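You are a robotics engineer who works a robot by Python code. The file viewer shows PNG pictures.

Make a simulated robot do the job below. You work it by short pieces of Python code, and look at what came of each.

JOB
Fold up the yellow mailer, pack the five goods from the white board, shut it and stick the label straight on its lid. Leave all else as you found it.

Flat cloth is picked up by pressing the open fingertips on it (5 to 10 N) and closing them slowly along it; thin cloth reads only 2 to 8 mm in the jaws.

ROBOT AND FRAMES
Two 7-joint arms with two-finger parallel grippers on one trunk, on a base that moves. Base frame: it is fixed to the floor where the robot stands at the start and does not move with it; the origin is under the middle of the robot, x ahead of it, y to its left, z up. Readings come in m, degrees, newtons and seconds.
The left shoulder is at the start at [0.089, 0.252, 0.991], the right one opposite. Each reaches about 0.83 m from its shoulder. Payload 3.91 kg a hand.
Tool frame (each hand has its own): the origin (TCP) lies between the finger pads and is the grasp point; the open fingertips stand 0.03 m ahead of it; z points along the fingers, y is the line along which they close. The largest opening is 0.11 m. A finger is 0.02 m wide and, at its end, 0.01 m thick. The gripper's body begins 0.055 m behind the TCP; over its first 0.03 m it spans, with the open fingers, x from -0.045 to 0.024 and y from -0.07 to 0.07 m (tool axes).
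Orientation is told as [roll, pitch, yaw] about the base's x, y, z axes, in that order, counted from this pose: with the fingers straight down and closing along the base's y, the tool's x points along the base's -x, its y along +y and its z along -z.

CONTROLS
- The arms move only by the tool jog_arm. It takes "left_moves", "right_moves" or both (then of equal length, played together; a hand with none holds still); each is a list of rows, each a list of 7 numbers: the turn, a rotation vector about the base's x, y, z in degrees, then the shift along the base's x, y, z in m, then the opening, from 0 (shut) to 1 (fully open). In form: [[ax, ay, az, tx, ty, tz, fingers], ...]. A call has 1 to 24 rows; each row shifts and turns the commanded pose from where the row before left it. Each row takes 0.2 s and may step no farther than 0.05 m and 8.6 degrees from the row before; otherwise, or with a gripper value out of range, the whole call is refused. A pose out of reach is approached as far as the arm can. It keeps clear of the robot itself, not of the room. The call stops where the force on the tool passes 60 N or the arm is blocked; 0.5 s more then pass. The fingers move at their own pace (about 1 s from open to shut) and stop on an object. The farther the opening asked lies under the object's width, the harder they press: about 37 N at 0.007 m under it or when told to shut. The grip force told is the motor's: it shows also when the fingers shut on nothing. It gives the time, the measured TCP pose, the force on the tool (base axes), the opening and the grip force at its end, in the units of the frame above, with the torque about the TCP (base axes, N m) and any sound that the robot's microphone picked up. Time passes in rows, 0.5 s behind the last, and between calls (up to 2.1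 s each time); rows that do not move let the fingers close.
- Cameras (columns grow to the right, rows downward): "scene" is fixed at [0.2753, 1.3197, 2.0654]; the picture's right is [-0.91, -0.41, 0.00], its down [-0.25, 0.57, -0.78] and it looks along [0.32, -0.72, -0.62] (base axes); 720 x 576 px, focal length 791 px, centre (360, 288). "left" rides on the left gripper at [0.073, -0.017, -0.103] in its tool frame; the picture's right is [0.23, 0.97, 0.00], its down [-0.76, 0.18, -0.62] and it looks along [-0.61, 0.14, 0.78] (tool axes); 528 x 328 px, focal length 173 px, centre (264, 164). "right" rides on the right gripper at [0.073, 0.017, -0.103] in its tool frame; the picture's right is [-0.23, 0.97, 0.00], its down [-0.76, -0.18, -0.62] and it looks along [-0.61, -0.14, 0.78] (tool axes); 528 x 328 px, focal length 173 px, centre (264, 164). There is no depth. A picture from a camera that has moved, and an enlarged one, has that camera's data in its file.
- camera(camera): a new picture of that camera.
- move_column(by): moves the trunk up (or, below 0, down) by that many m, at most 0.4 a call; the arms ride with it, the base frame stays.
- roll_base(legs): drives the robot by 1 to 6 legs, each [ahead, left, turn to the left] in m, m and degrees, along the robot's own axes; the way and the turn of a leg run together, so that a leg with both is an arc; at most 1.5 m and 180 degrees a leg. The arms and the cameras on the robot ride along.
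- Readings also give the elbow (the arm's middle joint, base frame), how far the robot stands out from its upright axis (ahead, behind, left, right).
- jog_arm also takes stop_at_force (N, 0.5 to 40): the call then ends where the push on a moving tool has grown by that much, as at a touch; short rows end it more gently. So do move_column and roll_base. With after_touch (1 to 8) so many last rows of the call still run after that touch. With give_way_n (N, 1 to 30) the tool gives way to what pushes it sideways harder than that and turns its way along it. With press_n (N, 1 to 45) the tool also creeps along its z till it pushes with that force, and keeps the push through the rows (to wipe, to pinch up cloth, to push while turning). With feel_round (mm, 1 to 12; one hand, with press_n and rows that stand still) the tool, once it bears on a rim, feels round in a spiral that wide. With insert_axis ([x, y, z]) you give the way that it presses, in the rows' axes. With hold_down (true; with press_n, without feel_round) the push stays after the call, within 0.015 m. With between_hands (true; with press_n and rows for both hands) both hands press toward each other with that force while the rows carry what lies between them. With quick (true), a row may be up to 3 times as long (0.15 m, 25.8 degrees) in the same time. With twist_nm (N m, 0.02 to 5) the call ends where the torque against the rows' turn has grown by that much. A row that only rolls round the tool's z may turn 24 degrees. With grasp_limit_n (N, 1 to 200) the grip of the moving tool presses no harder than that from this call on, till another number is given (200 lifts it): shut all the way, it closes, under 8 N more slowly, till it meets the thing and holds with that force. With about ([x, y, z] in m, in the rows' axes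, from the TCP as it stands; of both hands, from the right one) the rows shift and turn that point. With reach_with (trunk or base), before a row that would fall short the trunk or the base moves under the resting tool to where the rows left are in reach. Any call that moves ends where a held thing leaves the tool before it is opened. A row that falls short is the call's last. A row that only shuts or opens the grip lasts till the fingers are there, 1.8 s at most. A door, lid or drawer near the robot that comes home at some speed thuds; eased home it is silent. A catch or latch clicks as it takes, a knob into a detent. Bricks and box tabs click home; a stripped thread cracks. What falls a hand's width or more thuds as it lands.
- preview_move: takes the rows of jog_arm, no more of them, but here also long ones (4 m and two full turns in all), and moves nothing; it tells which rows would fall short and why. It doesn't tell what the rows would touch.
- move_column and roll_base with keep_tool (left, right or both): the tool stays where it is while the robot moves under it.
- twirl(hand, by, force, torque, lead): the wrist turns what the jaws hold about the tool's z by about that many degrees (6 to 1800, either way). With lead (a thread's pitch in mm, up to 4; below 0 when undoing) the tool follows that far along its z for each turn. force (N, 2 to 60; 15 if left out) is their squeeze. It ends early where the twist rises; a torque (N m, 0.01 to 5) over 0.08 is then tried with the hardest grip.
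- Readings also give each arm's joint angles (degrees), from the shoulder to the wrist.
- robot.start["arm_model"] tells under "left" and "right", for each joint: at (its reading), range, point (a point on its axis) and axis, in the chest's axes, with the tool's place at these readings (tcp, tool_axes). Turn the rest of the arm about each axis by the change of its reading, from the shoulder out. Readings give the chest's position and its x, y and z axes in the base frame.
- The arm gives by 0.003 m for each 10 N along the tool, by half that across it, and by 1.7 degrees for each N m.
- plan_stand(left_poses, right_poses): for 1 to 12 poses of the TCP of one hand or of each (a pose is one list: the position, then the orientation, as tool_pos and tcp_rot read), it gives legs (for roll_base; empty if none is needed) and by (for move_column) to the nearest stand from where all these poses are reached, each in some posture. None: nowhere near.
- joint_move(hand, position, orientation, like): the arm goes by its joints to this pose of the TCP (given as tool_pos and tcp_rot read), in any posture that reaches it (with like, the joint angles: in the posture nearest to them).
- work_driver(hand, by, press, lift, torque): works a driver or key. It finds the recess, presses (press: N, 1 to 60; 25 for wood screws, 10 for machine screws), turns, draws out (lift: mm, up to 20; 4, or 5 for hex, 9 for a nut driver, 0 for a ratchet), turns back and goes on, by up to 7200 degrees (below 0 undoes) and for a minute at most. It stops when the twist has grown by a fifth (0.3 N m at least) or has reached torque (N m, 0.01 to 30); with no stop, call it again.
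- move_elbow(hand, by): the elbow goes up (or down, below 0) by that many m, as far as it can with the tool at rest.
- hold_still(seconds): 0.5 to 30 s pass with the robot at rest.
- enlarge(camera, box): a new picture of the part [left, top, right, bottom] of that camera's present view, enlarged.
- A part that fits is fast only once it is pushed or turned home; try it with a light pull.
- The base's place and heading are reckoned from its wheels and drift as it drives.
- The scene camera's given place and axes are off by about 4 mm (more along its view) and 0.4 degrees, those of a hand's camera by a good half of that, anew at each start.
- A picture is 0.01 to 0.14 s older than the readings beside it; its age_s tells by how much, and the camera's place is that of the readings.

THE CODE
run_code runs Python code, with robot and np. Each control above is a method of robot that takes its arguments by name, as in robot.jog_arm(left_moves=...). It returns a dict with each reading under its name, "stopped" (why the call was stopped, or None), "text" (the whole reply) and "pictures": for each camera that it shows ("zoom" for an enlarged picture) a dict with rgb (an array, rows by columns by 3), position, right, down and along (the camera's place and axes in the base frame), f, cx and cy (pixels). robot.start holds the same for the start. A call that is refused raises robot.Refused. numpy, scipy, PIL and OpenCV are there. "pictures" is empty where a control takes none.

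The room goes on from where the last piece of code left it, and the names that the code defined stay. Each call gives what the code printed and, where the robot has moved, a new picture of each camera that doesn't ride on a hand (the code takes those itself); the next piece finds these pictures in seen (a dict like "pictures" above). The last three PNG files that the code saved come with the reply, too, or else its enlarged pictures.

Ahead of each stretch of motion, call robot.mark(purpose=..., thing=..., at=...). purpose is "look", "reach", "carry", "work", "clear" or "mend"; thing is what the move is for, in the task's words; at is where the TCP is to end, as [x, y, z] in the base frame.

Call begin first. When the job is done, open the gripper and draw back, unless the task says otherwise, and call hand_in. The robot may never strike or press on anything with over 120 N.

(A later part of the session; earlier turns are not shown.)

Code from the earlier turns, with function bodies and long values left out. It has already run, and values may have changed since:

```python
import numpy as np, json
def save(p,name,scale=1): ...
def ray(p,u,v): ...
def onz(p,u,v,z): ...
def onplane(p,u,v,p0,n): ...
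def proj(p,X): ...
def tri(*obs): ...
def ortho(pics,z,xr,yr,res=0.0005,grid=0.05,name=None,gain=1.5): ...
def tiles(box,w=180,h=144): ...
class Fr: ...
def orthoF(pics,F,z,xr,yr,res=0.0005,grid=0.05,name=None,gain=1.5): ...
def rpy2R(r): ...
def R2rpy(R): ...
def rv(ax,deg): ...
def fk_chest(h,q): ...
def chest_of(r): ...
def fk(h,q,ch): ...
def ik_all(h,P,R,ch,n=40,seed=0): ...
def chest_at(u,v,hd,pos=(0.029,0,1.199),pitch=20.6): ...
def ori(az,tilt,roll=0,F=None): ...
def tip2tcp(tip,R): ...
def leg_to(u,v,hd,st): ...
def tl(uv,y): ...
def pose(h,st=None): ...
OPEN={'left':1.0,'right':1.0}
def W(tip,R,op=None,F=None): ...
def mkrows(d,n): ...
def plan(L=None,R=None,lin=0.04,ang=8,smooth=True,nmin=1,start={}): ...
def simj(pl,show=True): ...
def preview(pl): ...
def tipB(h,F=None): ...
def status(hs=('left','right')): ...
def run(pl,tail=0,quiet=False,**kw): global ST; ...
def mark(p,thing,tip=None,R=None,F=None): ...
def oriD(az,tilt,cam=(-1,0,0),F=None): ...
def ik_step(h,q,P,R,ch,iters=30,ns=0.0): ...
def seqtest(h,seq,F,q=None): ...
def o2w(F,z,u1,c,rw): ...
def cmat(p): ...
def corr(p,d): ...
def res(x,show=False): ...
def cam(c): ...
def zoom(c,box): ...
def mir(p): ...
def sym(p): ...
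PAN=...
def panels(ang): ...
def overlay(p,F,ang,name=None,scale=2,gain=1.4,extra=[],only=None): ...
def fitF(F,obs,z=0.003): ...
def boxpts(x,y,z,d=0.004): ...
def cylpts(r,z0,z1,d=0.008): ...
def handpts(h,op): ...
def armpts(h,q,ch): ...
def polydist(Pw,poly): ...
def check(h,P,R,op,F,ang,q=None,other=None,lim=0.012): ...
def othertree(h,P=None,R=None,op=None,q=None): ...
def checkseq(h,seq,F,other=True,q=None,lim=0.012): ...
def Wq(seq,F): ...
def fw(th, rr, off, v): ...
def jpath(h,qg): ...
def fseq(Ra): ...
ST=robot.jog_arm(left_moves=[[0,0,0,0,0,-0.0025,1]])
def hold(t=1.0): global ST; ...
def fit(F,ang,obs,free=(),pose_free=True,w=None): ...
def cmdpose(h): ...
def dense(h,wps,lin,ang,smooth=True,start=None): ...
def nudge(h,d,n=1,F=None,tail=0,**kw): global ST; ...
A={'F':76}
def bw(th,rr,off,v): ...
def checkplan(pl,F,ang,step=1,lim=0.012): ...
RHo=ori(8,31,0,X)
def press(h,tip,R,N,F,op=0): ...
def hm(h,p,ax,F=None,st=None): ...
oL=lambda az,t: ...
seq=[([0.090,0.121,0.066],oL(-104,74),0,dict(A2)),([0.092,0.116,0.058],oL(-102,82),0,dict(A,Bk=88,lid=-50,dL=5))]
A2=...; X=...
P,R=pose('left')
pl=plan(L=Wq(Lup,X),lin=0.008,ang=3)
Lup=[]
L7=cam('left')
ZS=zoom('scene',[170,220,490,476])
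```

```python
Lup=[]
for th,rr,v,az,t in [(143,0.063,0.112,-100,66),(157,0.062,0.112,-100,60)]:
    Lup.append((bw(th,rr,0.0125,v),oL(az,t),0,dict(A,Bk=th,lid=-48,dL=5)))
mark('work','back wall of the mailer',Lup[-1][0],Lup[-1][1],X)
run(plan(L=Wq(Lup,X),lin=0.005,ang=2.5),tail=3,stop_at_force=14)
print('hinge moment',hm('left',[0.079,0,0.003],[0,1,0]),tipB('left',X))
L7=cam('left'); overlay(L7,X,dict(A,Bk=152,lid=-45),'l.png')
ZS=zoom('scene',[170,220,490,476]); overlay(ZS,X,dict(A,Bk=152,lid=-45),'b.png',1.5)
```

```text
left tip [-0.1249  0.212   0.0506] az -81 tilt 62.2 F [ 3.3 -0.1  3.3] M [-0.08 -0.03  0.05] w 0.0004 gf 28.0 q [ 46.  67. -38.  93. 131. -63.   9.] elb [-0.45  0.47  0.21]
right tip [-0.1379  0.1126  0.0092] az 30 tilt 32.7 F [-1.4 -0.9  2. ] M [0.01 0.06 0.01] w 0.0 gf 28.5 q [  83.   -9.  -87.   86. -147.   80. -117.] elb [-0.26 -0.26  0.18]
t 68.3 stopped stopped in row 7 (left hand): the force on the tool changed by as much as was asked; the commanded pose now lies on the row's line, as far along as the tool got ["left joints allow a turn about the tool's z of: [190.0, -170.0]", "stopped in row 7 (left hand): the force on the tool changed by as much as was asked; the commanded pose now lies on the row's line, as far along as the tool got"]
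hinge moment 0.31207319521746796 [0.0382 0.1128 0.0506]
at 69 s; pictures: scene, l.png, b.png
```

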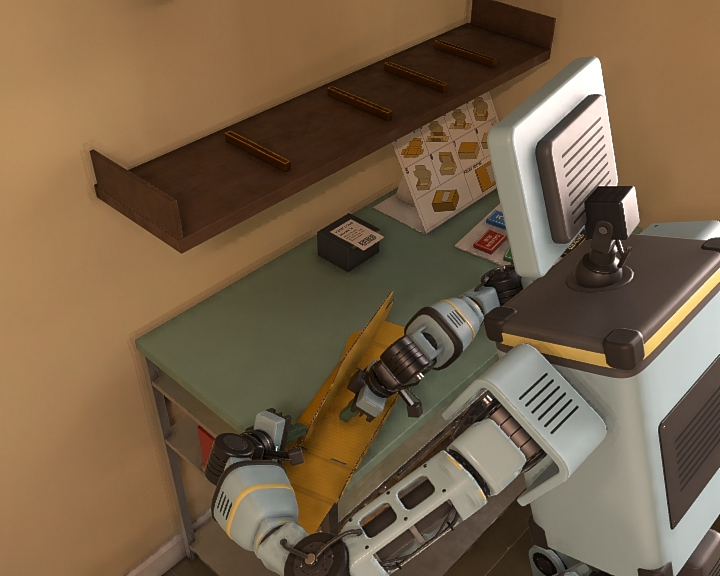

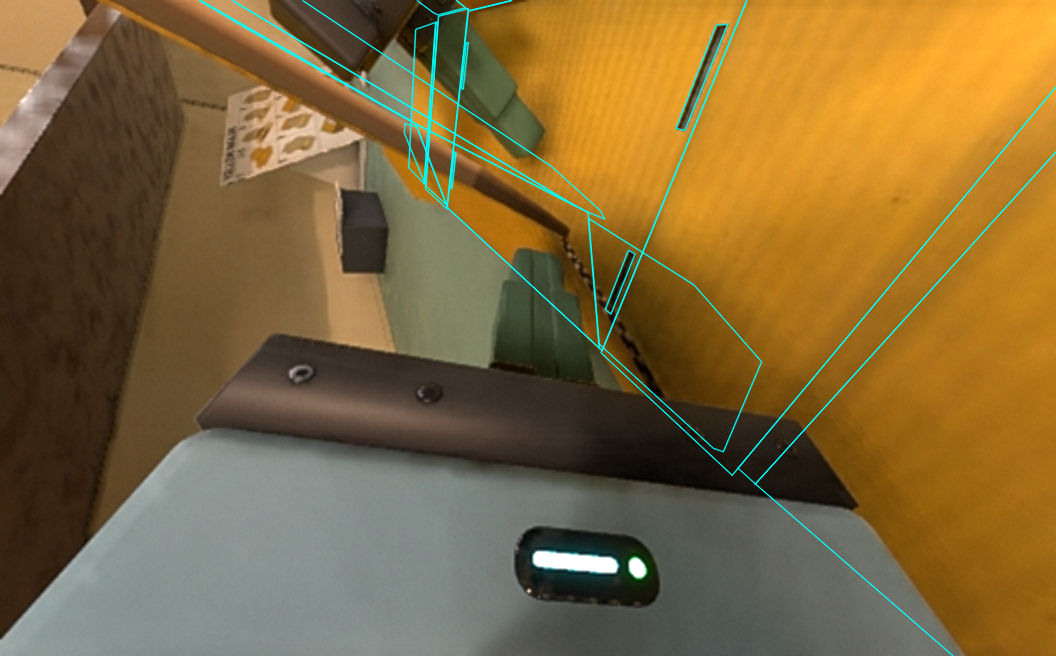

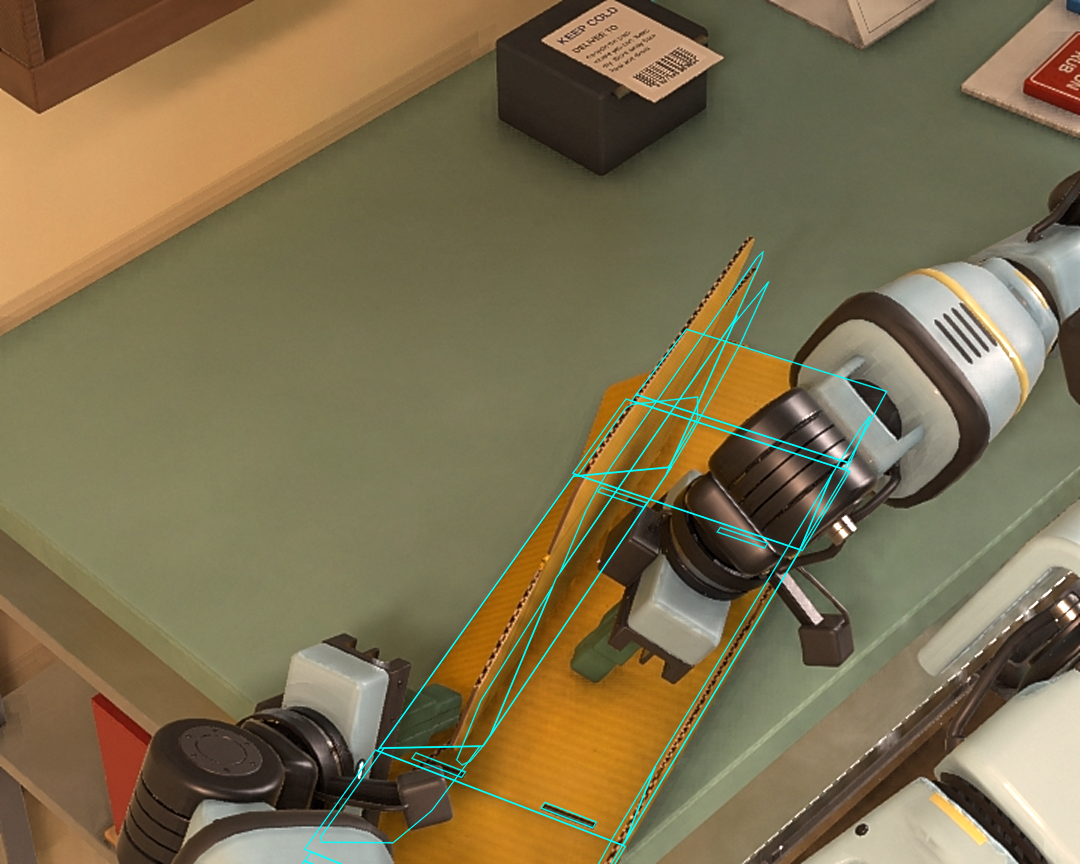

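```python
def holddown(h,N,n=5):
    global ST
    ST=robot.jog_arm(**{h+'_moves':[[0,0,0,0,0,0,OPEN[h]]]*n},press_n=N,hold_down=True,insert_axis=[0,0,-1]); status()
holddown('right',22)
print(hm('left',[0.079,0,0.003],[0,1,0]))
for i in range(3):
    ST=robot.hold_still(seconds=3); print(hm('left',[0.079,0,0.003],[0,1,0]),ST['left_contact_force'],ST['right_contact_force'])
Lb=[]
for th,rr,v,az,t in [(128,0.061,0.116,-100,72),(110,0.058,0.118,-101,81),(90,0.054,0.120,-102,83),(70,0.05,0.122,-104,84)]:
    Lb.append((bw(th,rr,0.0135,v),oL(az,t),0,dict(A,Bk=th,lid=-40,dL=0)))
_=checkseq('left',Lb,X)
```

```text
left tip [-0.125   0.2119  0.0504] az -81 tilt 62.0 F [4.  2.1 4.4] M [-0.06 -0.05  0.08] w 0.0004 gf 27.7 q [ 46.  67. -38.  93. 131. -63.   8.] elb [-0.45  0.47  0.21]
right tip [-0.1379  0.1127  0.0089] az 30 tilt 33.2 F [-1.1 -5.3 22.2] M [-0.05 -0.12  0.  ] w 0.0 gf 28.5 q [  82.   -9.  -87.   86. -148.   79. -116.] elb [-0.26 -0.26  0.18]
t 69.8 stopped None ["right joints allow a turn about the tool's z of: [300.0, -80.0]"]
0.405414811279868
0.27527443638032545 [3.8, -0.7, 3.6] [-2.9, -4.0, 22.2]
0.37790101793538694 [4.6, -0.3, 4.2] [-2.7, -5.3, 22.1]
0.3230735687605866 [3.4, 0.0, 4.2] [-2.6, -4.5, 22.4]
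[0.052 0.116 0.059] [ 40.  56. -22.  83. 130. -76.   5.]  | f+~Bk 0, f+~eBL 2, f-~Bk 6, f-~lid 12, f-~eBL 8, f-~dL 12, body~dL 10
[0.072 0.118 0.062] [ 42.  43. -10.  71. 125. -89.   2.]  | f+~Bk 1, f+~eBL 2, f-~Bk 4, f-~lid 11, f-~eBL 5, f-~dL 12, body~eBL 12
[0.092 0.12  0.057] [ 48.  39.  -9.  60. 122. -95.  -1.]  | f+~Bk 4, f+~eBL 4, f-~Bk 4, f-~eBL 4
[0.109 0.122 0.045] [  56.   36.  -13.   47.  120. -101.   -7.]  | f+~Bk 4, f+~eBL 4, f-~Bk 1, f-~eBL 2
at 79 s; pictures: scene
```

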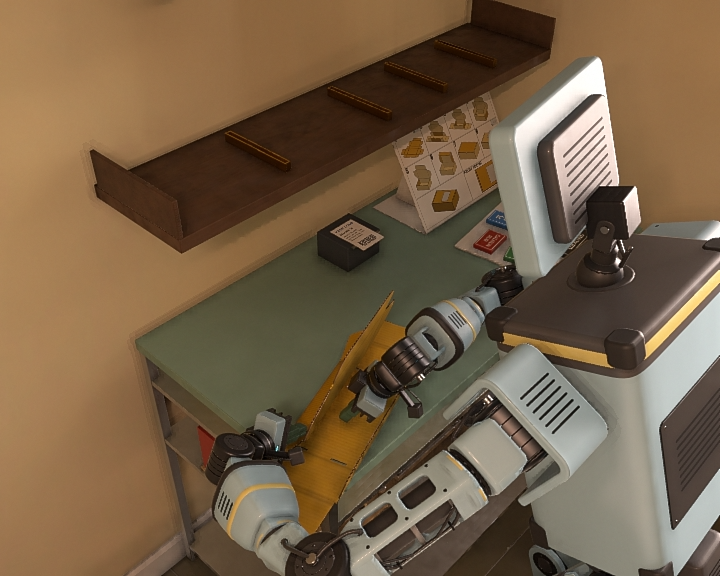

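```python
Lb.append((bw(58,0.048,0.0135,0.124),oL(-104,84),0,A))
mark('clear','back wall of the mailer',Lb[-1][0],Lb[-1][1],X)
run(plan(L=Wq(Lb,X),lin=0.008,ang=3),tail=3)
print('hinge moment',hm('left',[0.079,0,0.003],[0,1,0]),tipB('left',X))
L7=cam('left'); overlay(L7,X,dict(A,Bk=70,lid=-45),'l.png')
ZS=zoom('scene',[170,220,490,476]); overlay(ZS,X,dict(A,Bk=70,lid=-45),'b.png',1.5)
```

```text
left tip [-0.0566  0.2462  0.0311] az -87 tilt 83.7 F [-0.6  0.7 -0.5] M [-0.   -0.02 -0.02] w 0.0004 gf 28.0 q [ 63.  41. -37.  39. 137. -98. -16.] elb [-0.34  0.37  0.15]
right tip [-0.138   0.1128  0.0089] az 30 tilt 33.2 F [-2.  -5.7 22. ] M [-0.07 -0.1  -0.07] w 0.0 gf 28.5 q [  82.   -9.  -87.   86. -148.   79. -116.] elb [-0.25 -0.25  0.18]
t 82.9 stopped None ["left joints allow a turn about the tool's z of: [160.0, -190.0]"]
hinge moment -0.009624243937906845 [0.1137 0.1245 0.0311]
at 83 s; pictures: scene, l.png, b.png
```

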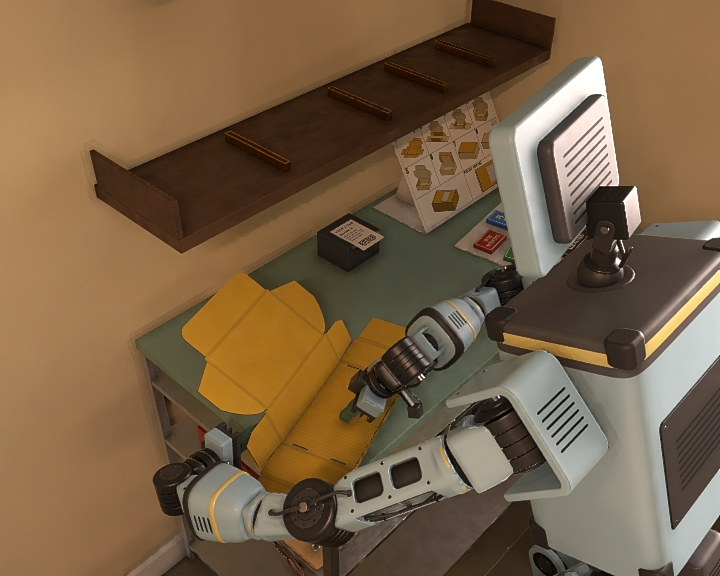

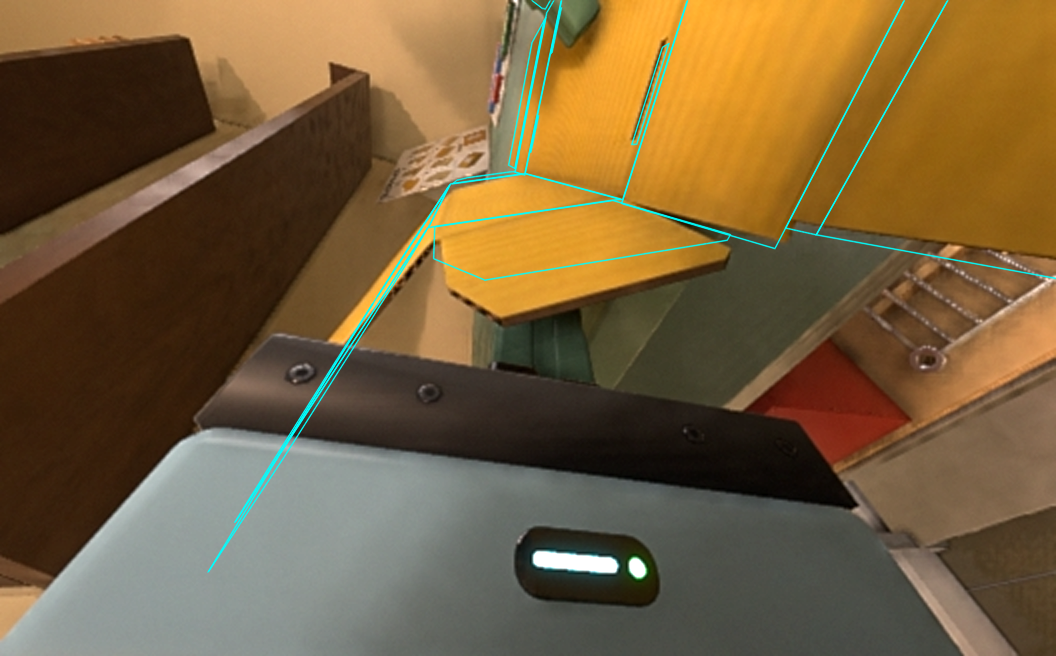

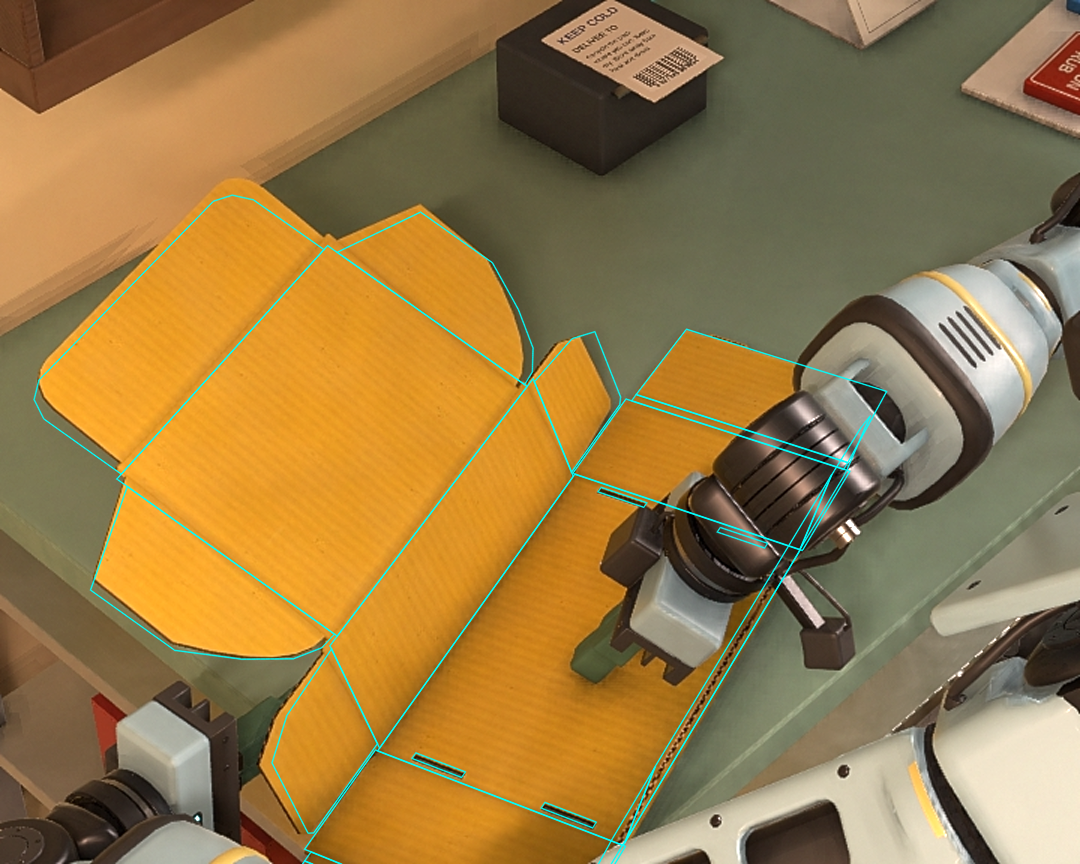

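```python
X,A=fit(X,dict(A,Bk=68,lid=-38,dL=0,eBL=-5,eBR=-5),[('lid',1,ZS,(118/1.5,466/1.5)),('lid',2,ZS,(329/1.5,234/1.5)),('eBR',3,ZS,(581/1.5,337/1.5)),('dL',5,ZS,(93/1.5,582/1.5)),('eBL',3,ZS,(261/1.5,766/1.5)),('eBL',3,L7,(502/2,319/2)),('Bk',1,L7,(434/2,229/2)),
 ('bot',(0.0425,0.123),ZS,(438/1.5,766/1.5)),('bot',(-0.0425,0.123),ZS,(566/1.5,815/1.5)),('iR',2,ZS,(687/1.5,330/1.5)),('bot',(0.026,0.123),L7,(664/2,42/2)),('bot',(0.059,0.123),L7,(633/2,144/2)),('F',(-0.1582,0.011),ZS,(700/1.5,712/1.5))],free=['Bk','lid','dL','eBL','eBR','F'])
def cr2(psi): a=np.radians(psi); return np.array([0.2067+0.007*np.cos(a/2),0.003+0.007*np.sin(a/2)])
def precrease(sg,o,u=0.0):
    seq=[];nm='L' if sg>0 else 'R'
    for psi in (0,15,30,45,60):
        a=np.radians(psi);e=cr2(psi)+0.0752*np.array([np.cos(a),np.sin(a)])+0.003*np.array([np.sin(a),-np.cos(a)])
        seq.append(([u,sg*(e[0]+0.0002-0.002*psi/60),e[1]-0.0197],o(-90*sg,30),0,{**A,'t'+nm:psi/2,'i'+nm:psi/2}))
    for psi,off in ((80,0.011),(100,0.011),(120,0.010),(140,0.009),(158,0.008),(174,0.008)):
        a=np.radians(psi);e=cr2(psi)+0.056*np.array([np.cos(a),np.sin(a)])+off*np.array([np.sin(a),-np.cos(a)])
        seq.append(([u,sg*e[0],e[1]],o(-90*sg,30),0,{**A,'t'+nm:psi/2,'i'+nm:psi/2}))
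    return seq
app=[([0.12,0.215,0.035],oL(-100,80),0,A),([0.07,0.295,0.035],oL(-92,52),0,A),([0.003,0.305,-0.005],oL(-90,30),0,A)]
pc=precrease(1,oL)
_=checkseq('left',app+pc,X)
pl=plan(L=Wq(app+pc[:1],X),lin=0.025,ang=6);preview(pl);checkplan(pl,X,A)
```

```text
pose [-0.1305  0.1049 16.1762] {'F': 70.2, 'Bk': 71.5, 'lid': -40.2, 'dL': 5.0, 'eBL': 0.6, 'eBR': -9.2} res mm [ -0.6   1.9   6.    2.1   0.2   3.9  -2.4  -1.8  -2.3   3.6  -4.   -0.9  -4.1   3.   -8.5   6.4  -8.    8.8   2.1   7.9   7.1   2.9   4.6   4.3  23.5 -36. ]
[0.12  0.215 0.035] [  74.   40.  -24.   11.  115. -114.  -26.] ERR 0.003 | 
[0.07  0.295 0.035] [ 35.  65. -10.  68. 118. -89.  -2.] ERR 0.003 | 
[ 0.003  0.305 -0.005] [ -4.  76.  12.  96. 106. -70.  11.]  | f-~iL 8
[ 0.     0.289 -0.02 ] [ -0.  74.   7.  97. 103. -69.  13.]  | f+~iL 12, f-~iL 2
[0.    0.287 0.001] [ -3.  75.  12.  99. 103. -71.  15.]  | f+~iL 12, f-~iL 2
[0.    0.279 0.02 ] [ -4.  75.  15. 102. 103. -73.  18.]  | f+~iL 12, f-~iL 2
[0.    0.267 0.037] [ -3.  76.  17. 104. 104. -73.  21.]  | f+~iL 12, f-~iL 2
[0.    0.251 0.05 ] [ -1.  78.  15. 107. 104. -72.  25.]  | f+~iL 11, f-~iL 1
[0.    0.233 0.061] [  2.  81.  11. 109. 105. -70.  28.]  | f+~iL 11, f-~iL 2
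[0.    0.212 0.065] [ 12.  84.  -1. 111. 106. -67.  31.]  | f+~iL 11, f-~iL 4
[0.    0.191 0.063] [ 24.  80. -11. 113. 102. -69.  36.]  | f+~iL 10, f-~iL 5
[0.    0.172 0.052] [ 30.  76. -15. 113.  97. -70.  39.]  | f+~iL 10, f-~iL 8
[0.    0.159 0.038] [ 33.  73. -20. 113.  95. -70.  40.]  | f+~iL 7, f-~iL 9
[0.    0.152 0.024] [ 34.  72. -23. 113.  93. -68.  41.]  | f+~iL 4, f-~iL 9
left hand would fall short: row 3 (row 3: the arm is stretched; short by 0.004 m and 0.0 degrees; another posture of the arm reaches the last pose; with reach_with the robot looks for a place from which the rows are in reach)
13 left [ 0.003  0.305 -0.004] f-~iL 8
14 left [-0.     0.289 -0.02 ] f+~iL 12, f-~iL 2
at 83 s; pictures: scene
```

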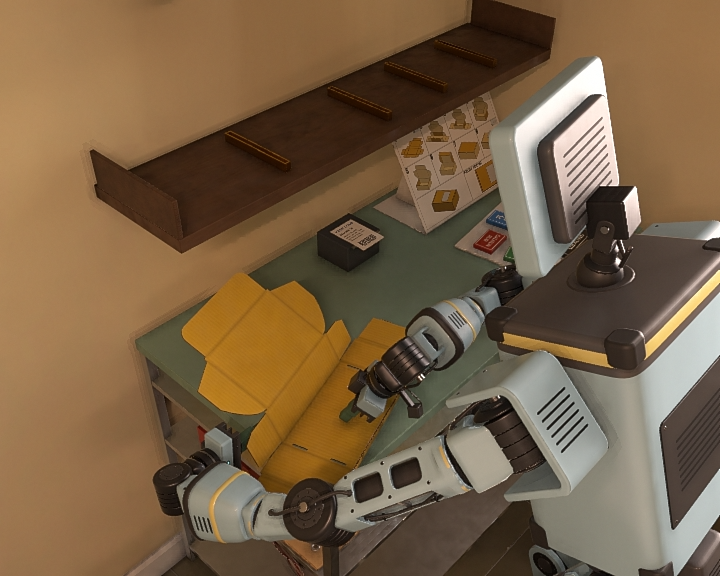

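```python
X,A=fit(X,dict(F=74,Bk=68,lid=-38,dL=0,eBL=-5,eBR=-5),[('lid',1,ZS,(118/1.5,466/1.5)),('lid',2,ZS,(329/1.5,234/1.5)),('eBR',3,ZS,(581/1.5,337/1.5)),('dL',5,ZS,(93/1.5,582/1.5)),('eBL',3,ZS,(261/1.5,766/1.5)),('eBL',3,L7,(502/2,319/2)),('Bk',1,L7,(434/2,229/2)),
 ('bot',(0.0425,0.123),ZS,(438/1.5,766/1.5)),('bot',(-0.0425,0.123),ZS,(566/1.5,815/1.5)),('iR',2,ZS,(687/1.5,330/1.5)),('bot',(0.026,0.123),L7,(664/2,42/2)),('bot',(0.059,0.123),L7,(633/2,144/2))],free=['Bk','lid','dL','eBL','eBR'])
app=[([0.121,0.17,0.032],oL(-97,80),0,A),([0.121,0.218,0.036],oL(-92,68),0,A),([0.07,0.295,0.035],oL(-90,48),0,A),([0.003,0.305,-0.005],oL(-90,30),0,A)]
pc=precrease(1,oL)
pl=plan(L=Wq(app,X),lin=0.025,ang=6);preview(pl);checkplan(pl,X,A)
```

```text
pose [-0.1276  0.0938 17.7884] {'F': 74, 'Bk': 68.0, 'lid': -37.8, 'dL': 0.5, 'eBL': -5.1, 'eBR': -6.5} res mm [ 0.9  1.3  1.2  0.3 -0.2 -2.3 -0.4 -0.3 -0.6 -1.7 -1.8 -0.4 -1.6  2.1  0.3  0.4  1.6  0.9 -0.8  0.1  1.7  0.5  1.3 -0.4]
every row is in reach
1 left [0.118 0.148 0.031] f-~eBL 9
2 left [0.121 0.171 0.032] f-~eBL 7
3 left [0.122 0.193 0.034] f-~eBL 9
11 left [ 0.003  0.305 -0.005] f-~iL 8
at 83 s; pictures: scene
```

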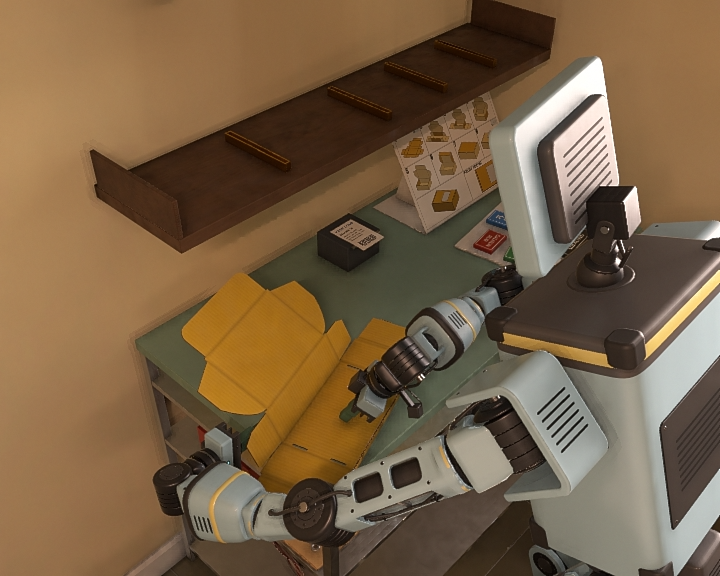

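```python
mark('reach','left side wall of the mailer',app[-1][0],app[-1][1],X)
run(pl,quiet=True);print(ST['stopped'],tipB('left',X))
L8=cam('left'); overlay(L8,X,A,'a.png')
mark('work','left side wall of the mailer',pc[4][0],pc[4][1],X)
run(plan(L=Wq(pc[:5],X),lin=0.008,ang=3),tail=2)
L7=cam('left'); overlay(L7,X,pc[4][3],'l.png')
ZS=zoom('scene',[180,340,460,564]); overlay(ZS,X,pc[4][3],'b.png',1.5)
```

```text
None [ 0.0039  0.3058 -0.001 ]
left tip [-0.2051  0.3329  0.0468] az -73 tilt 29.8 F [-0.7  2.4  0.6] M [-0.04 -0.01 -0.01] w 0.0004 gf 28.2 q [ 34.  95. -34. 110. 117. -54.  22.] elb [-0.52  0.5   0.35]
right tip [-0.1379  0.113   0.0089] az 30 tilt 33.2 F [-2.  -5.7 22.8] M [-0.06 -0.1  -0.04] w 0.0 gf 28.7 q [  82.   -9.  -87.   86. -148.   79. -116.] elb [-0.26 -0.26  0.18]
t 88.8 stopped None ["left joints allow a turn about the tool's z of: [190.0, -150.0]"]
at 89 s; pictures: scene, a.png, l.png, b.png
```

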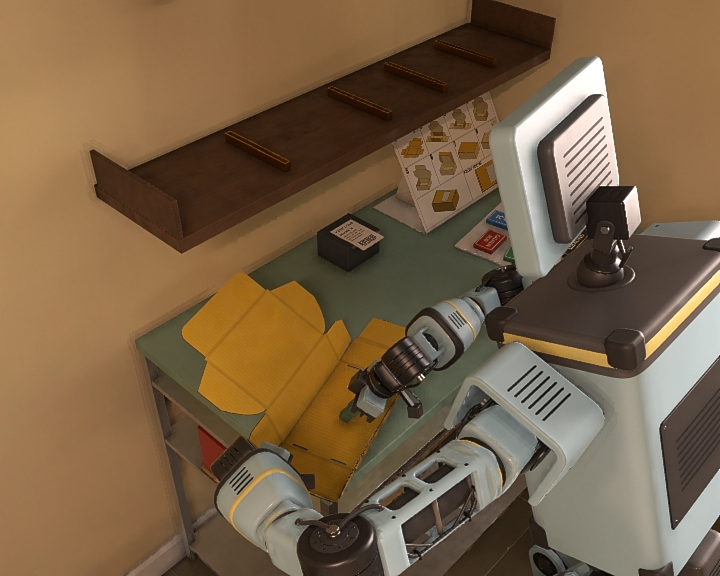

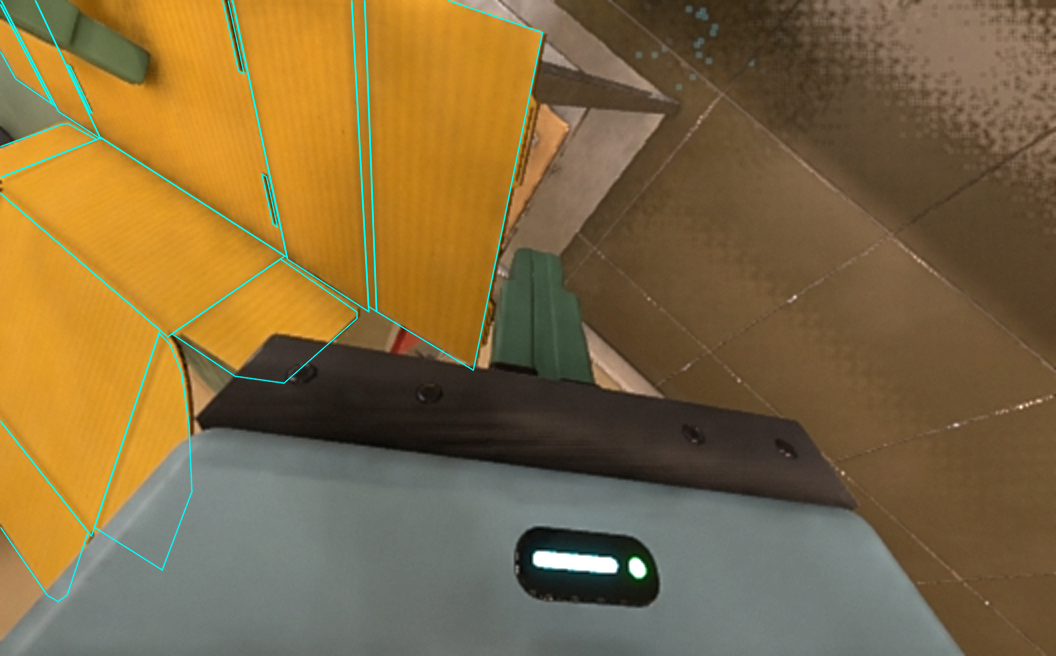

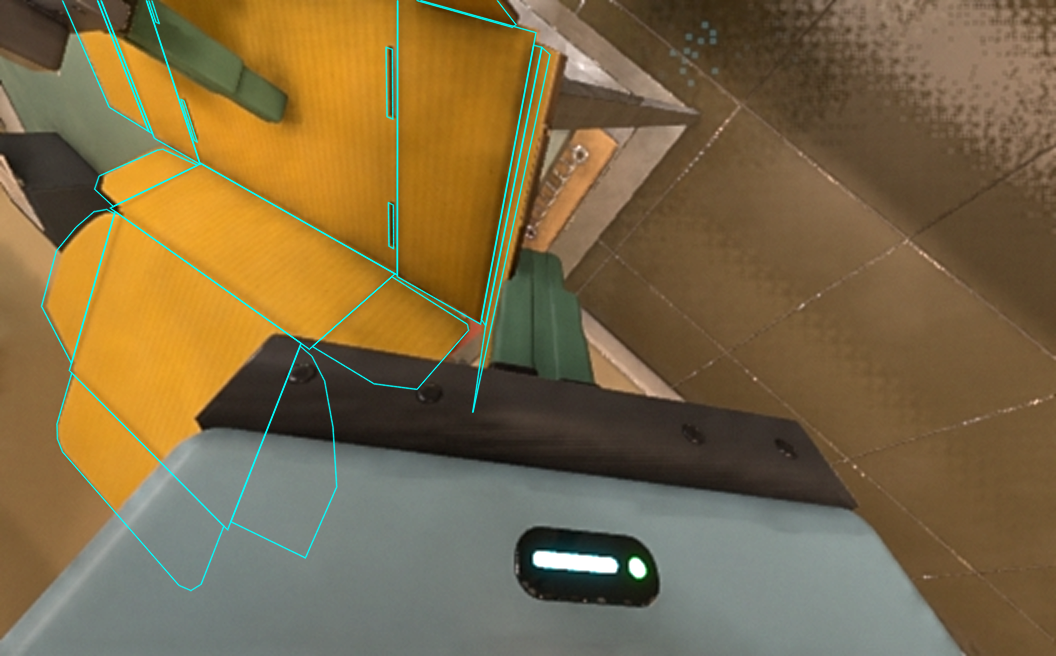

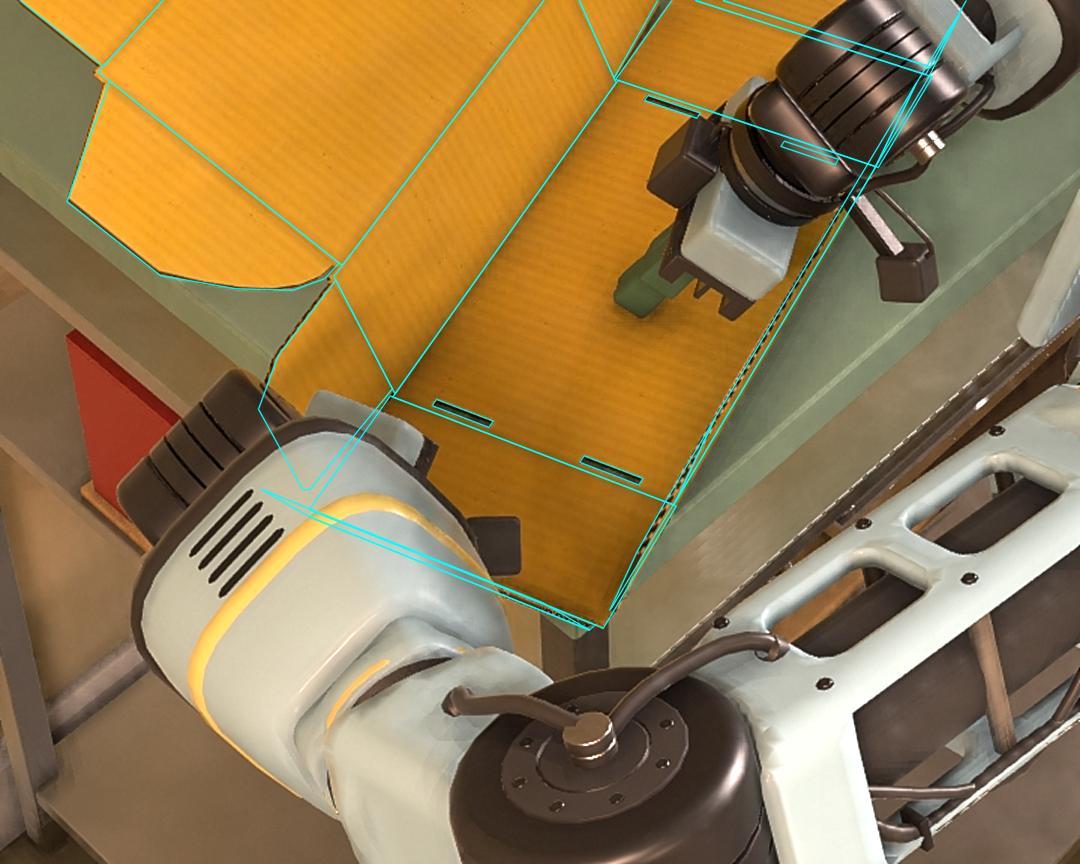

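```python
mark('work','left side wall of the mailer',pc[-1][0],pc[-1][1],X)
run(plan(L=Wq(pc[5:9],X),lin=0.012,ang=3),quiet=True);print(ST['stopped'],ST['left_contact_force'],hm('left',[0,0.21,0.006],[1,0,0]))
L8=cam('left'); overlay(L8,X,pc[8][3],'a.png')
if np.linalg.norm(ST['left_contact_force'])<10:
    run(plan(L=Wq(pc[9:],X),lin=0.006,ang=3),tail=2,stop_at_force=10)
print(hm('left',[0,0.21,0.006],[1,0,0]),tipB('left',X))
L7=cam('left'); overlay(L7,X,pc[-1][3],'l.png')
```

```text
None [0.6, 2.1, 0.3] -0.12929165480877242
left tip [-0.1753  0.2382  0.025 ] az -72 tilt 30.0 F [0.1 0.6 2.2] M [ 0.01 -0.03  0.04] w 0.0004 gf 28.3 q [ 42.  75. -34. 115.  93. -63.  46.] elb [-0.48  0.49  0.25]
right tip [-0.1379  0.113   0.0089] az 30 tilt 33.2 F [-1.  -3.8 22.1] M [-0.06 -0.09 -0.02] w 0.0 gf 29.1 q [  83.   -9.  -87.   86. -148.   79. -116.] elb [-0.26 -0.25  0.18]
t 92.8 stopped None ["left joints allow a turn about the tool's z of: [210.0, -120.0]"]
-0.11637182788509871 [-0.0013  0.1521  0.025 ]
at 93 s; pictures: scene, a.png, l.png
```

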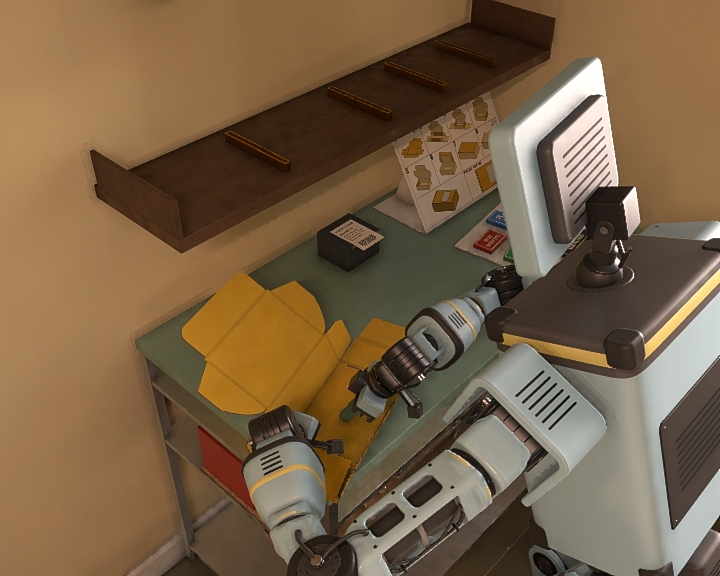

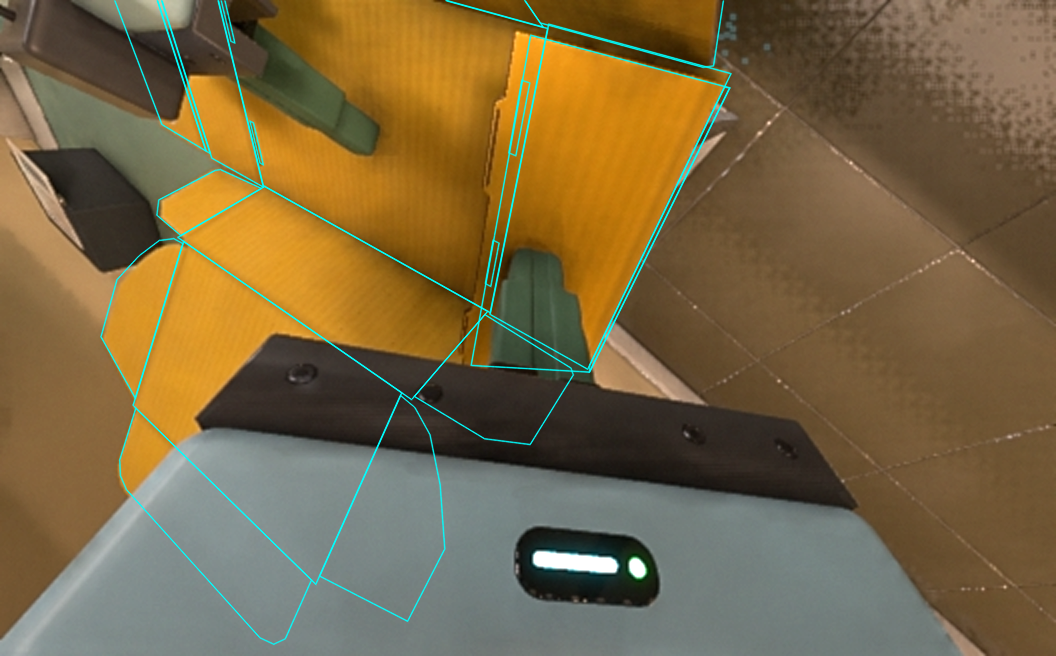

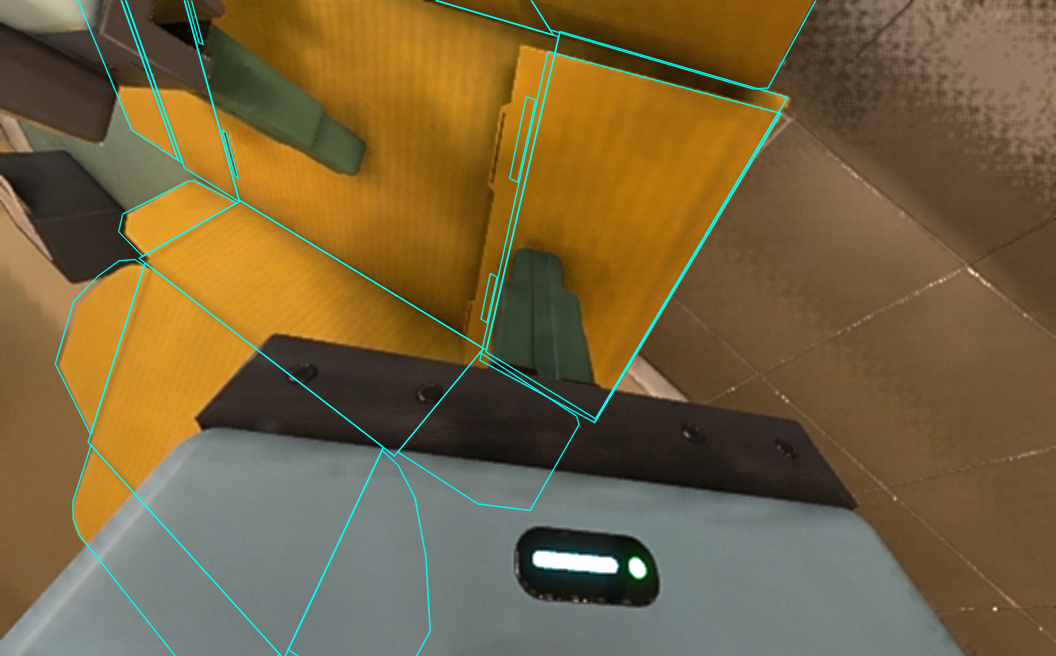

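```python
_,A2=fit(X,dict(A,tL=110,iL=60),[('iL',3,L7,(521/2,46/2)),('iL',0,L7,(779/2,113/2))],free=['tL','iL'],pose_free=False)
rel=[([0,0.160,0.045],oL(-90,29),0,A),([0,0.178,0.070],oL(-90,28),0,A),([0.005,0.20,0.088],oL(-90,28),0,A),([0.03,0.215,0.115],oL(-90,30),0,A)]
mark('clear','left side wall of the mailer',rel[-1][0],rel[-1][1],X)
run(plan(L=Wq(rel,X),lin=0.012,ang=3),tail=2)
L7=cam('left'); overlay(L7,X,dict(A,tL=70,iL=10),'l.png')
ZS=zoom('scene',[180,340,460,564]); overlay(ZS,X,dict(A,tL=70,iL=10),'b.png',1.5)
```

```text
pose [-0.1276  0.0938 17.7884] {'F': 74, 'Bk': 68.0, 'lid': -37.8, 'dL': 0.5, 'eBL': -5.1, 'eBR': -6.5, 'tL': 96.0, 'iL': 53.3} res mm [ 1.7 -1.  -0.9 -0.3]
left tip [-0.1638  0.3068  0.1124] az -73 tilt 29.8 F [-0.4 -0.5  0.2] M [-0.    0.03 -0.02] w 0.0004 gf 27.7 q [ 47.  84. -27. 109. 108. -73.  36.] elb [-0.49  0.5   0.3 ]
right tip [-0.1379  0.113   0.0089] az 30 tilt 33.2 F [-2.3 -4.9 21.6] M [-0.04 -0.12 -0.04] w 0.0 gf 28.8 q [  83.   -9.  -87.   86. -148.   79. -116.] elb [-0.26 -0.25  0.18]
t 95.8 stopped None ["left joints allow a turn about the tool's z of: [210.0, -130.0]"]
at 96 s; pictures: scene, l.png, b.png
```

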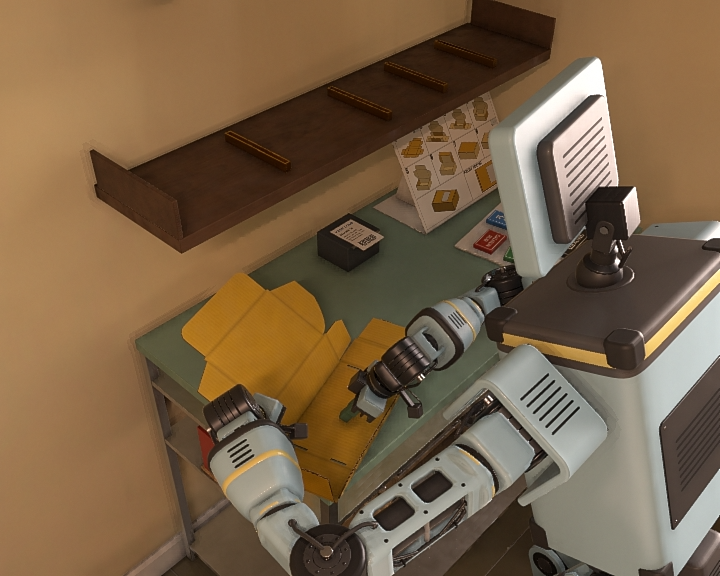

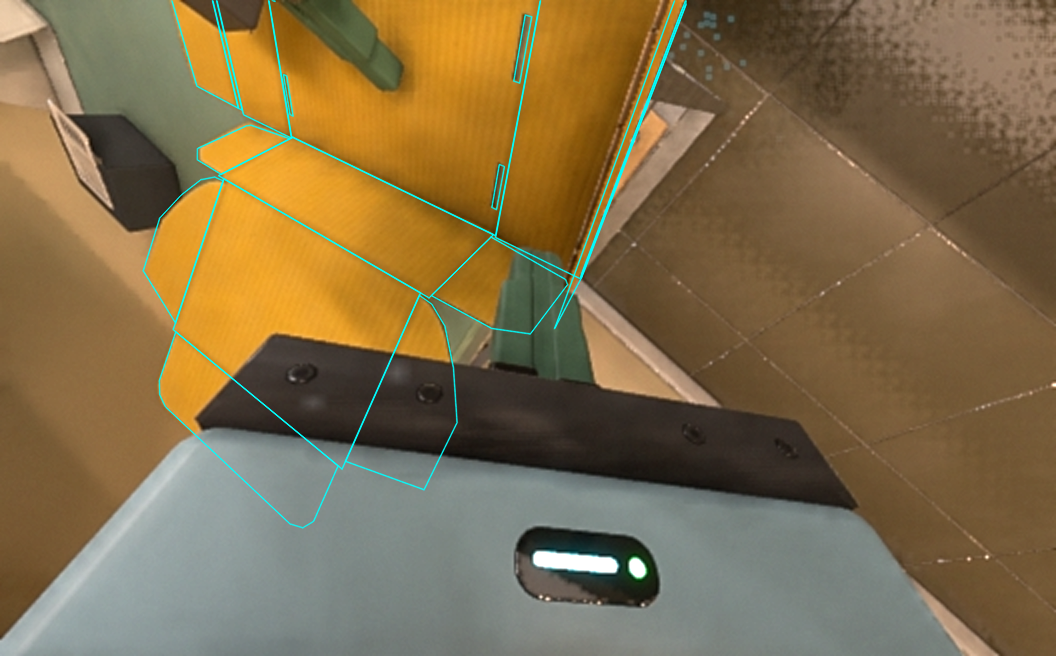

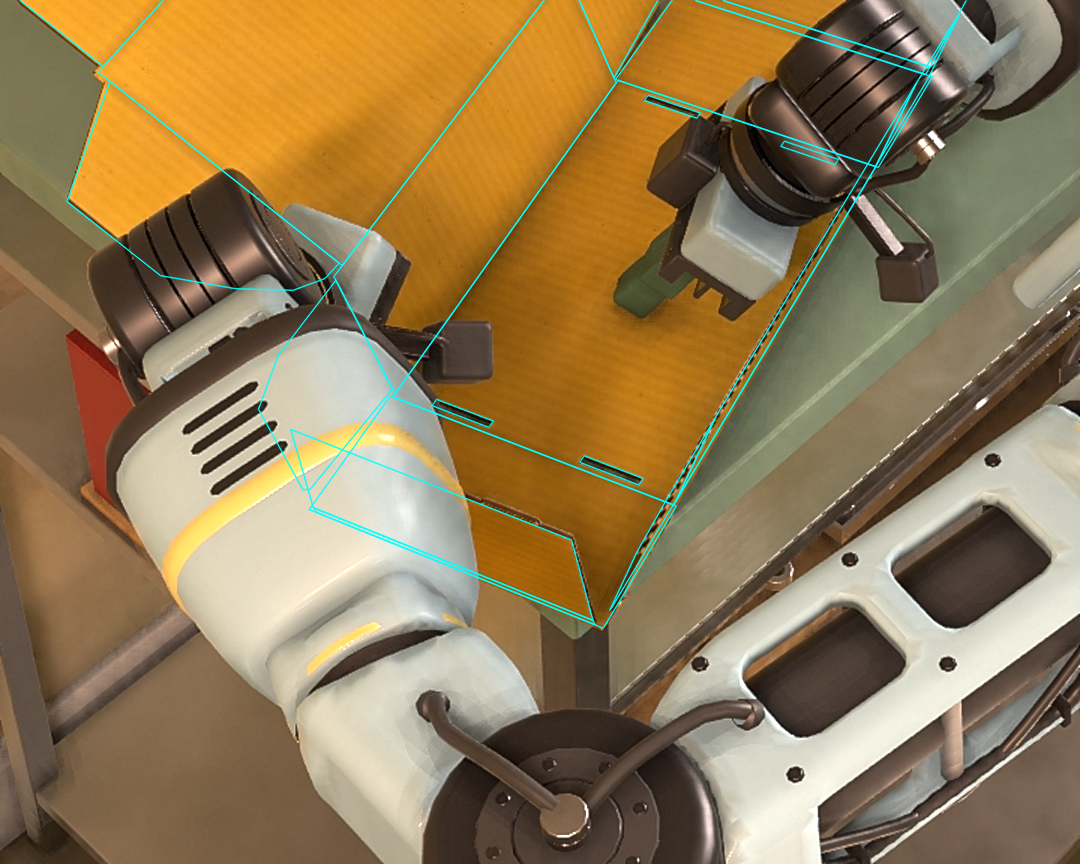

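```python
A.update(tL=52,iL=30)
def outer(ang,k):
    pn=panels(ang)[k]; flat=np.array(PAN[k][2]); sgn=np.sign(np.cross(np.r_[flat[1]-flat[0],0],np.r_[flat[2]-flat[1],0])[2])
    n=np.cross(pn[1]-pn[0],pn[2]-pn[1]);n=sgn*n/np.linalg.norm(n); return pn-0.003*n,-n
def touch(h,F,ang,k,tip,dirn,R,op=0,parts=('f+','f-')):
    "slide the fingertip from tip+0.04*dirn along -dirn until it touches panel k's outer face"
    poly=F.w(outer(ang,k)[0]); pts=np.vstack([handpts(h,op)[p] for p in parts])@R.T; dirn=np.array(dirn,float);dirn/=np.linalg.norm(dirn); t=0.04
    for _ in range(60):
        d=polydist(pts+tip2tcp(F.w(np.array(tip)+t*dirn),R),poly)
        if d<0.0006: break
        t-=max(d*0.8,0.0004)
    return np.array(tip)+t*dirn
def earseq(h,F,A,k,R,phis,s_=0.048,z=0.04):
    back=k[1]=='B'; sg=1 if k[2]=='L' else -1; th=np.radians(A['Bk' if back else 'F']); su=1 if back else -1
    w=np.array([su*np.cos(th),0,np.sin(th)]);n=np.array([-su*np.sin(th),0,np.cos(th)]);vv=np.array([0,sg,0.]);seq=[]
    for ph in phis:
        a=np.radians(ph);e=vv*np.cos(a)+n*np.sin(a);m=vv*np.sin(a)-n*np.cos(a)
        p=np.array([su*0.079,sg*0.1253,0.003])+s_*e; p=p+w*(z-p[2])/w[2]; ang={**A,k:ph}
        seq.append((touch(h,F,ang,k,p,[m[0],m[1],0],R),R,0,ang))
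    return seq
RH2=oriD(70,28,(-1,0,0),X); rtip=[0.0,-0.05,0.0075]
Pr=tip2tcp(X.w(rtip),RH2); qr=checkseq('right',[([-0.004,0.015,0.025],RHo,0,A),([0,-0.05,0.025],RH2,0,A),(rtip,RH2,0,A)],X); ot=othertree('right',Pr,RH2,0,qr)
Re=oL(-90,8)
eB=earseq('left',X,A,'eBL',Re,[-5,15,35,55,75,95,115,135,150])
eF=earseq('left',X,dict(A,eBL=75),'eFL',Re,[-5,15,35,55,75,95,115,135,150])
q=checkseq('left',eB,X,other=ot);print();q=checkseq('left',eF,X,other=ot,q=q)
```

```text
[-0.004  0.015  0.025] [  91.   -8.  -91.   86. -138.   78. -112.]  | 
[ 0.    -0.05   0.025] [  97.    7.  -92.   82.  -96.   58. -122.]  | 
[ 0.    -0.05   0.008] [  95.    6.  -92.   81.  -97.   56. -123.]  | f+~bot 4, f+~TABLE 7, f-~bot 0, f-~TABLE 2
[0.124 0.171 0.04 ] [ 78.  57. -56.  89.  79. -90.  44.]  | f+~eBL 3, f-~eBL 3, f-~dL 1
[0.11 0.18 0.04] [ 81.  61. -63.  93.  82. -86.  46.]  | f+~eBL 9, f-~eBL 3
[0.089 0.184 0.04 ] [ 84.  65. -68.  98.  84. -83.  49.]  | f-~eBL 3
[0.067 0.176 0.04 ] [ 86.  67. -71. 104.  85. -81.  53.]  | f-~eBL 4
[0.049 0.158 0.04 ] [ 87.  67. -74. 108.  84. -81.  57.]  | f-~eBL 3
[0.041 0.137 0.04 ] [ 88.  65. -76. 110.  83. -81.  61.]  | f-~eBL 3
[0.041 0.12  0.04 ] [ 90.  63. -77. 109.  83. -81.  64.]  | f+~eBL 12, f-~eBL 3
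[0.046 0.104 0.04 ] [ 92.  60. -79. 108.  83. -80.  65.]  | f+~eBL 10, f-~eBL 3
[0.054 0.092 0.04 ] [ 93.  58. -80. 105.  83. -80.  65.]  | f+~eBL 8, f-~eBL 3

[-0.117  0.171  0.04 ] [ 82.  84. -78. 142.  77. -74.  77.]  | f+~eFL 3, f-~eFL 3
[-0.102  0.179  0.04 ] [ 80.  85. -75. 140.  78. -74.  73.]  | f+~eFL 8, f-~eFL 3
[-0.083  0.181  0.04 ] [ 79.  83. -73. 136.  80. -75.  71.]  | f-~eFL 4
[-0.062  0.173  0.04 ] [ 79.  80. -71. 132.  80. -77.  69.]  | f-~eFL 3
[-0.046  0.157  0.04 ] [ 80.  76. -70. 129.  80. -79.  70.]  | f-~eFL 3
[-0.039  0.137  0.04 ] [ 81.  71. -72. 127.  80. -80.  72.]  | f-~eFL 3
[-0.038  0.12   0.04 ] [ 84.  68. -74. 126.  79. -81.  75.]  | f-~eFL 3
[-0.043  0.104  0.04 ] [ 86.  66. -76. 127.  79. -81.  78.]  | f+~eFL 10, f-~eFL 3
[-0.051  0.092  0.04 ] [ 87.  64. -78. 128.  78. -81.  81.]  | f+~eFL 8, f-~eFL 3
at 96 s; pictures: none, as the robot has not moved
```

```python
app=[([0.09,0.205,0.118],oL(-90,18),0,A),([0.128,0.192,0.095],Re,0,A),([0.128,0.186,0.045],Re,0,A)]
Rm=[([-0.004,0.019,0.02],RHo,0,A),([0,-0.047,0.022],RH2,0,A),([0,-0.05,0.011],RH2,0,A)]
pl=plan(L=Wq(app,X),R=Wq(Rm,X),lin=0.02,ang=7);checkplan(pl,X,A,lim=0.005);preview(pl)
```

```text
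8 right [ 0.    -0.05   0.011] f-~bot 3
every row is in reach
at 96 s; pictures: scene
```

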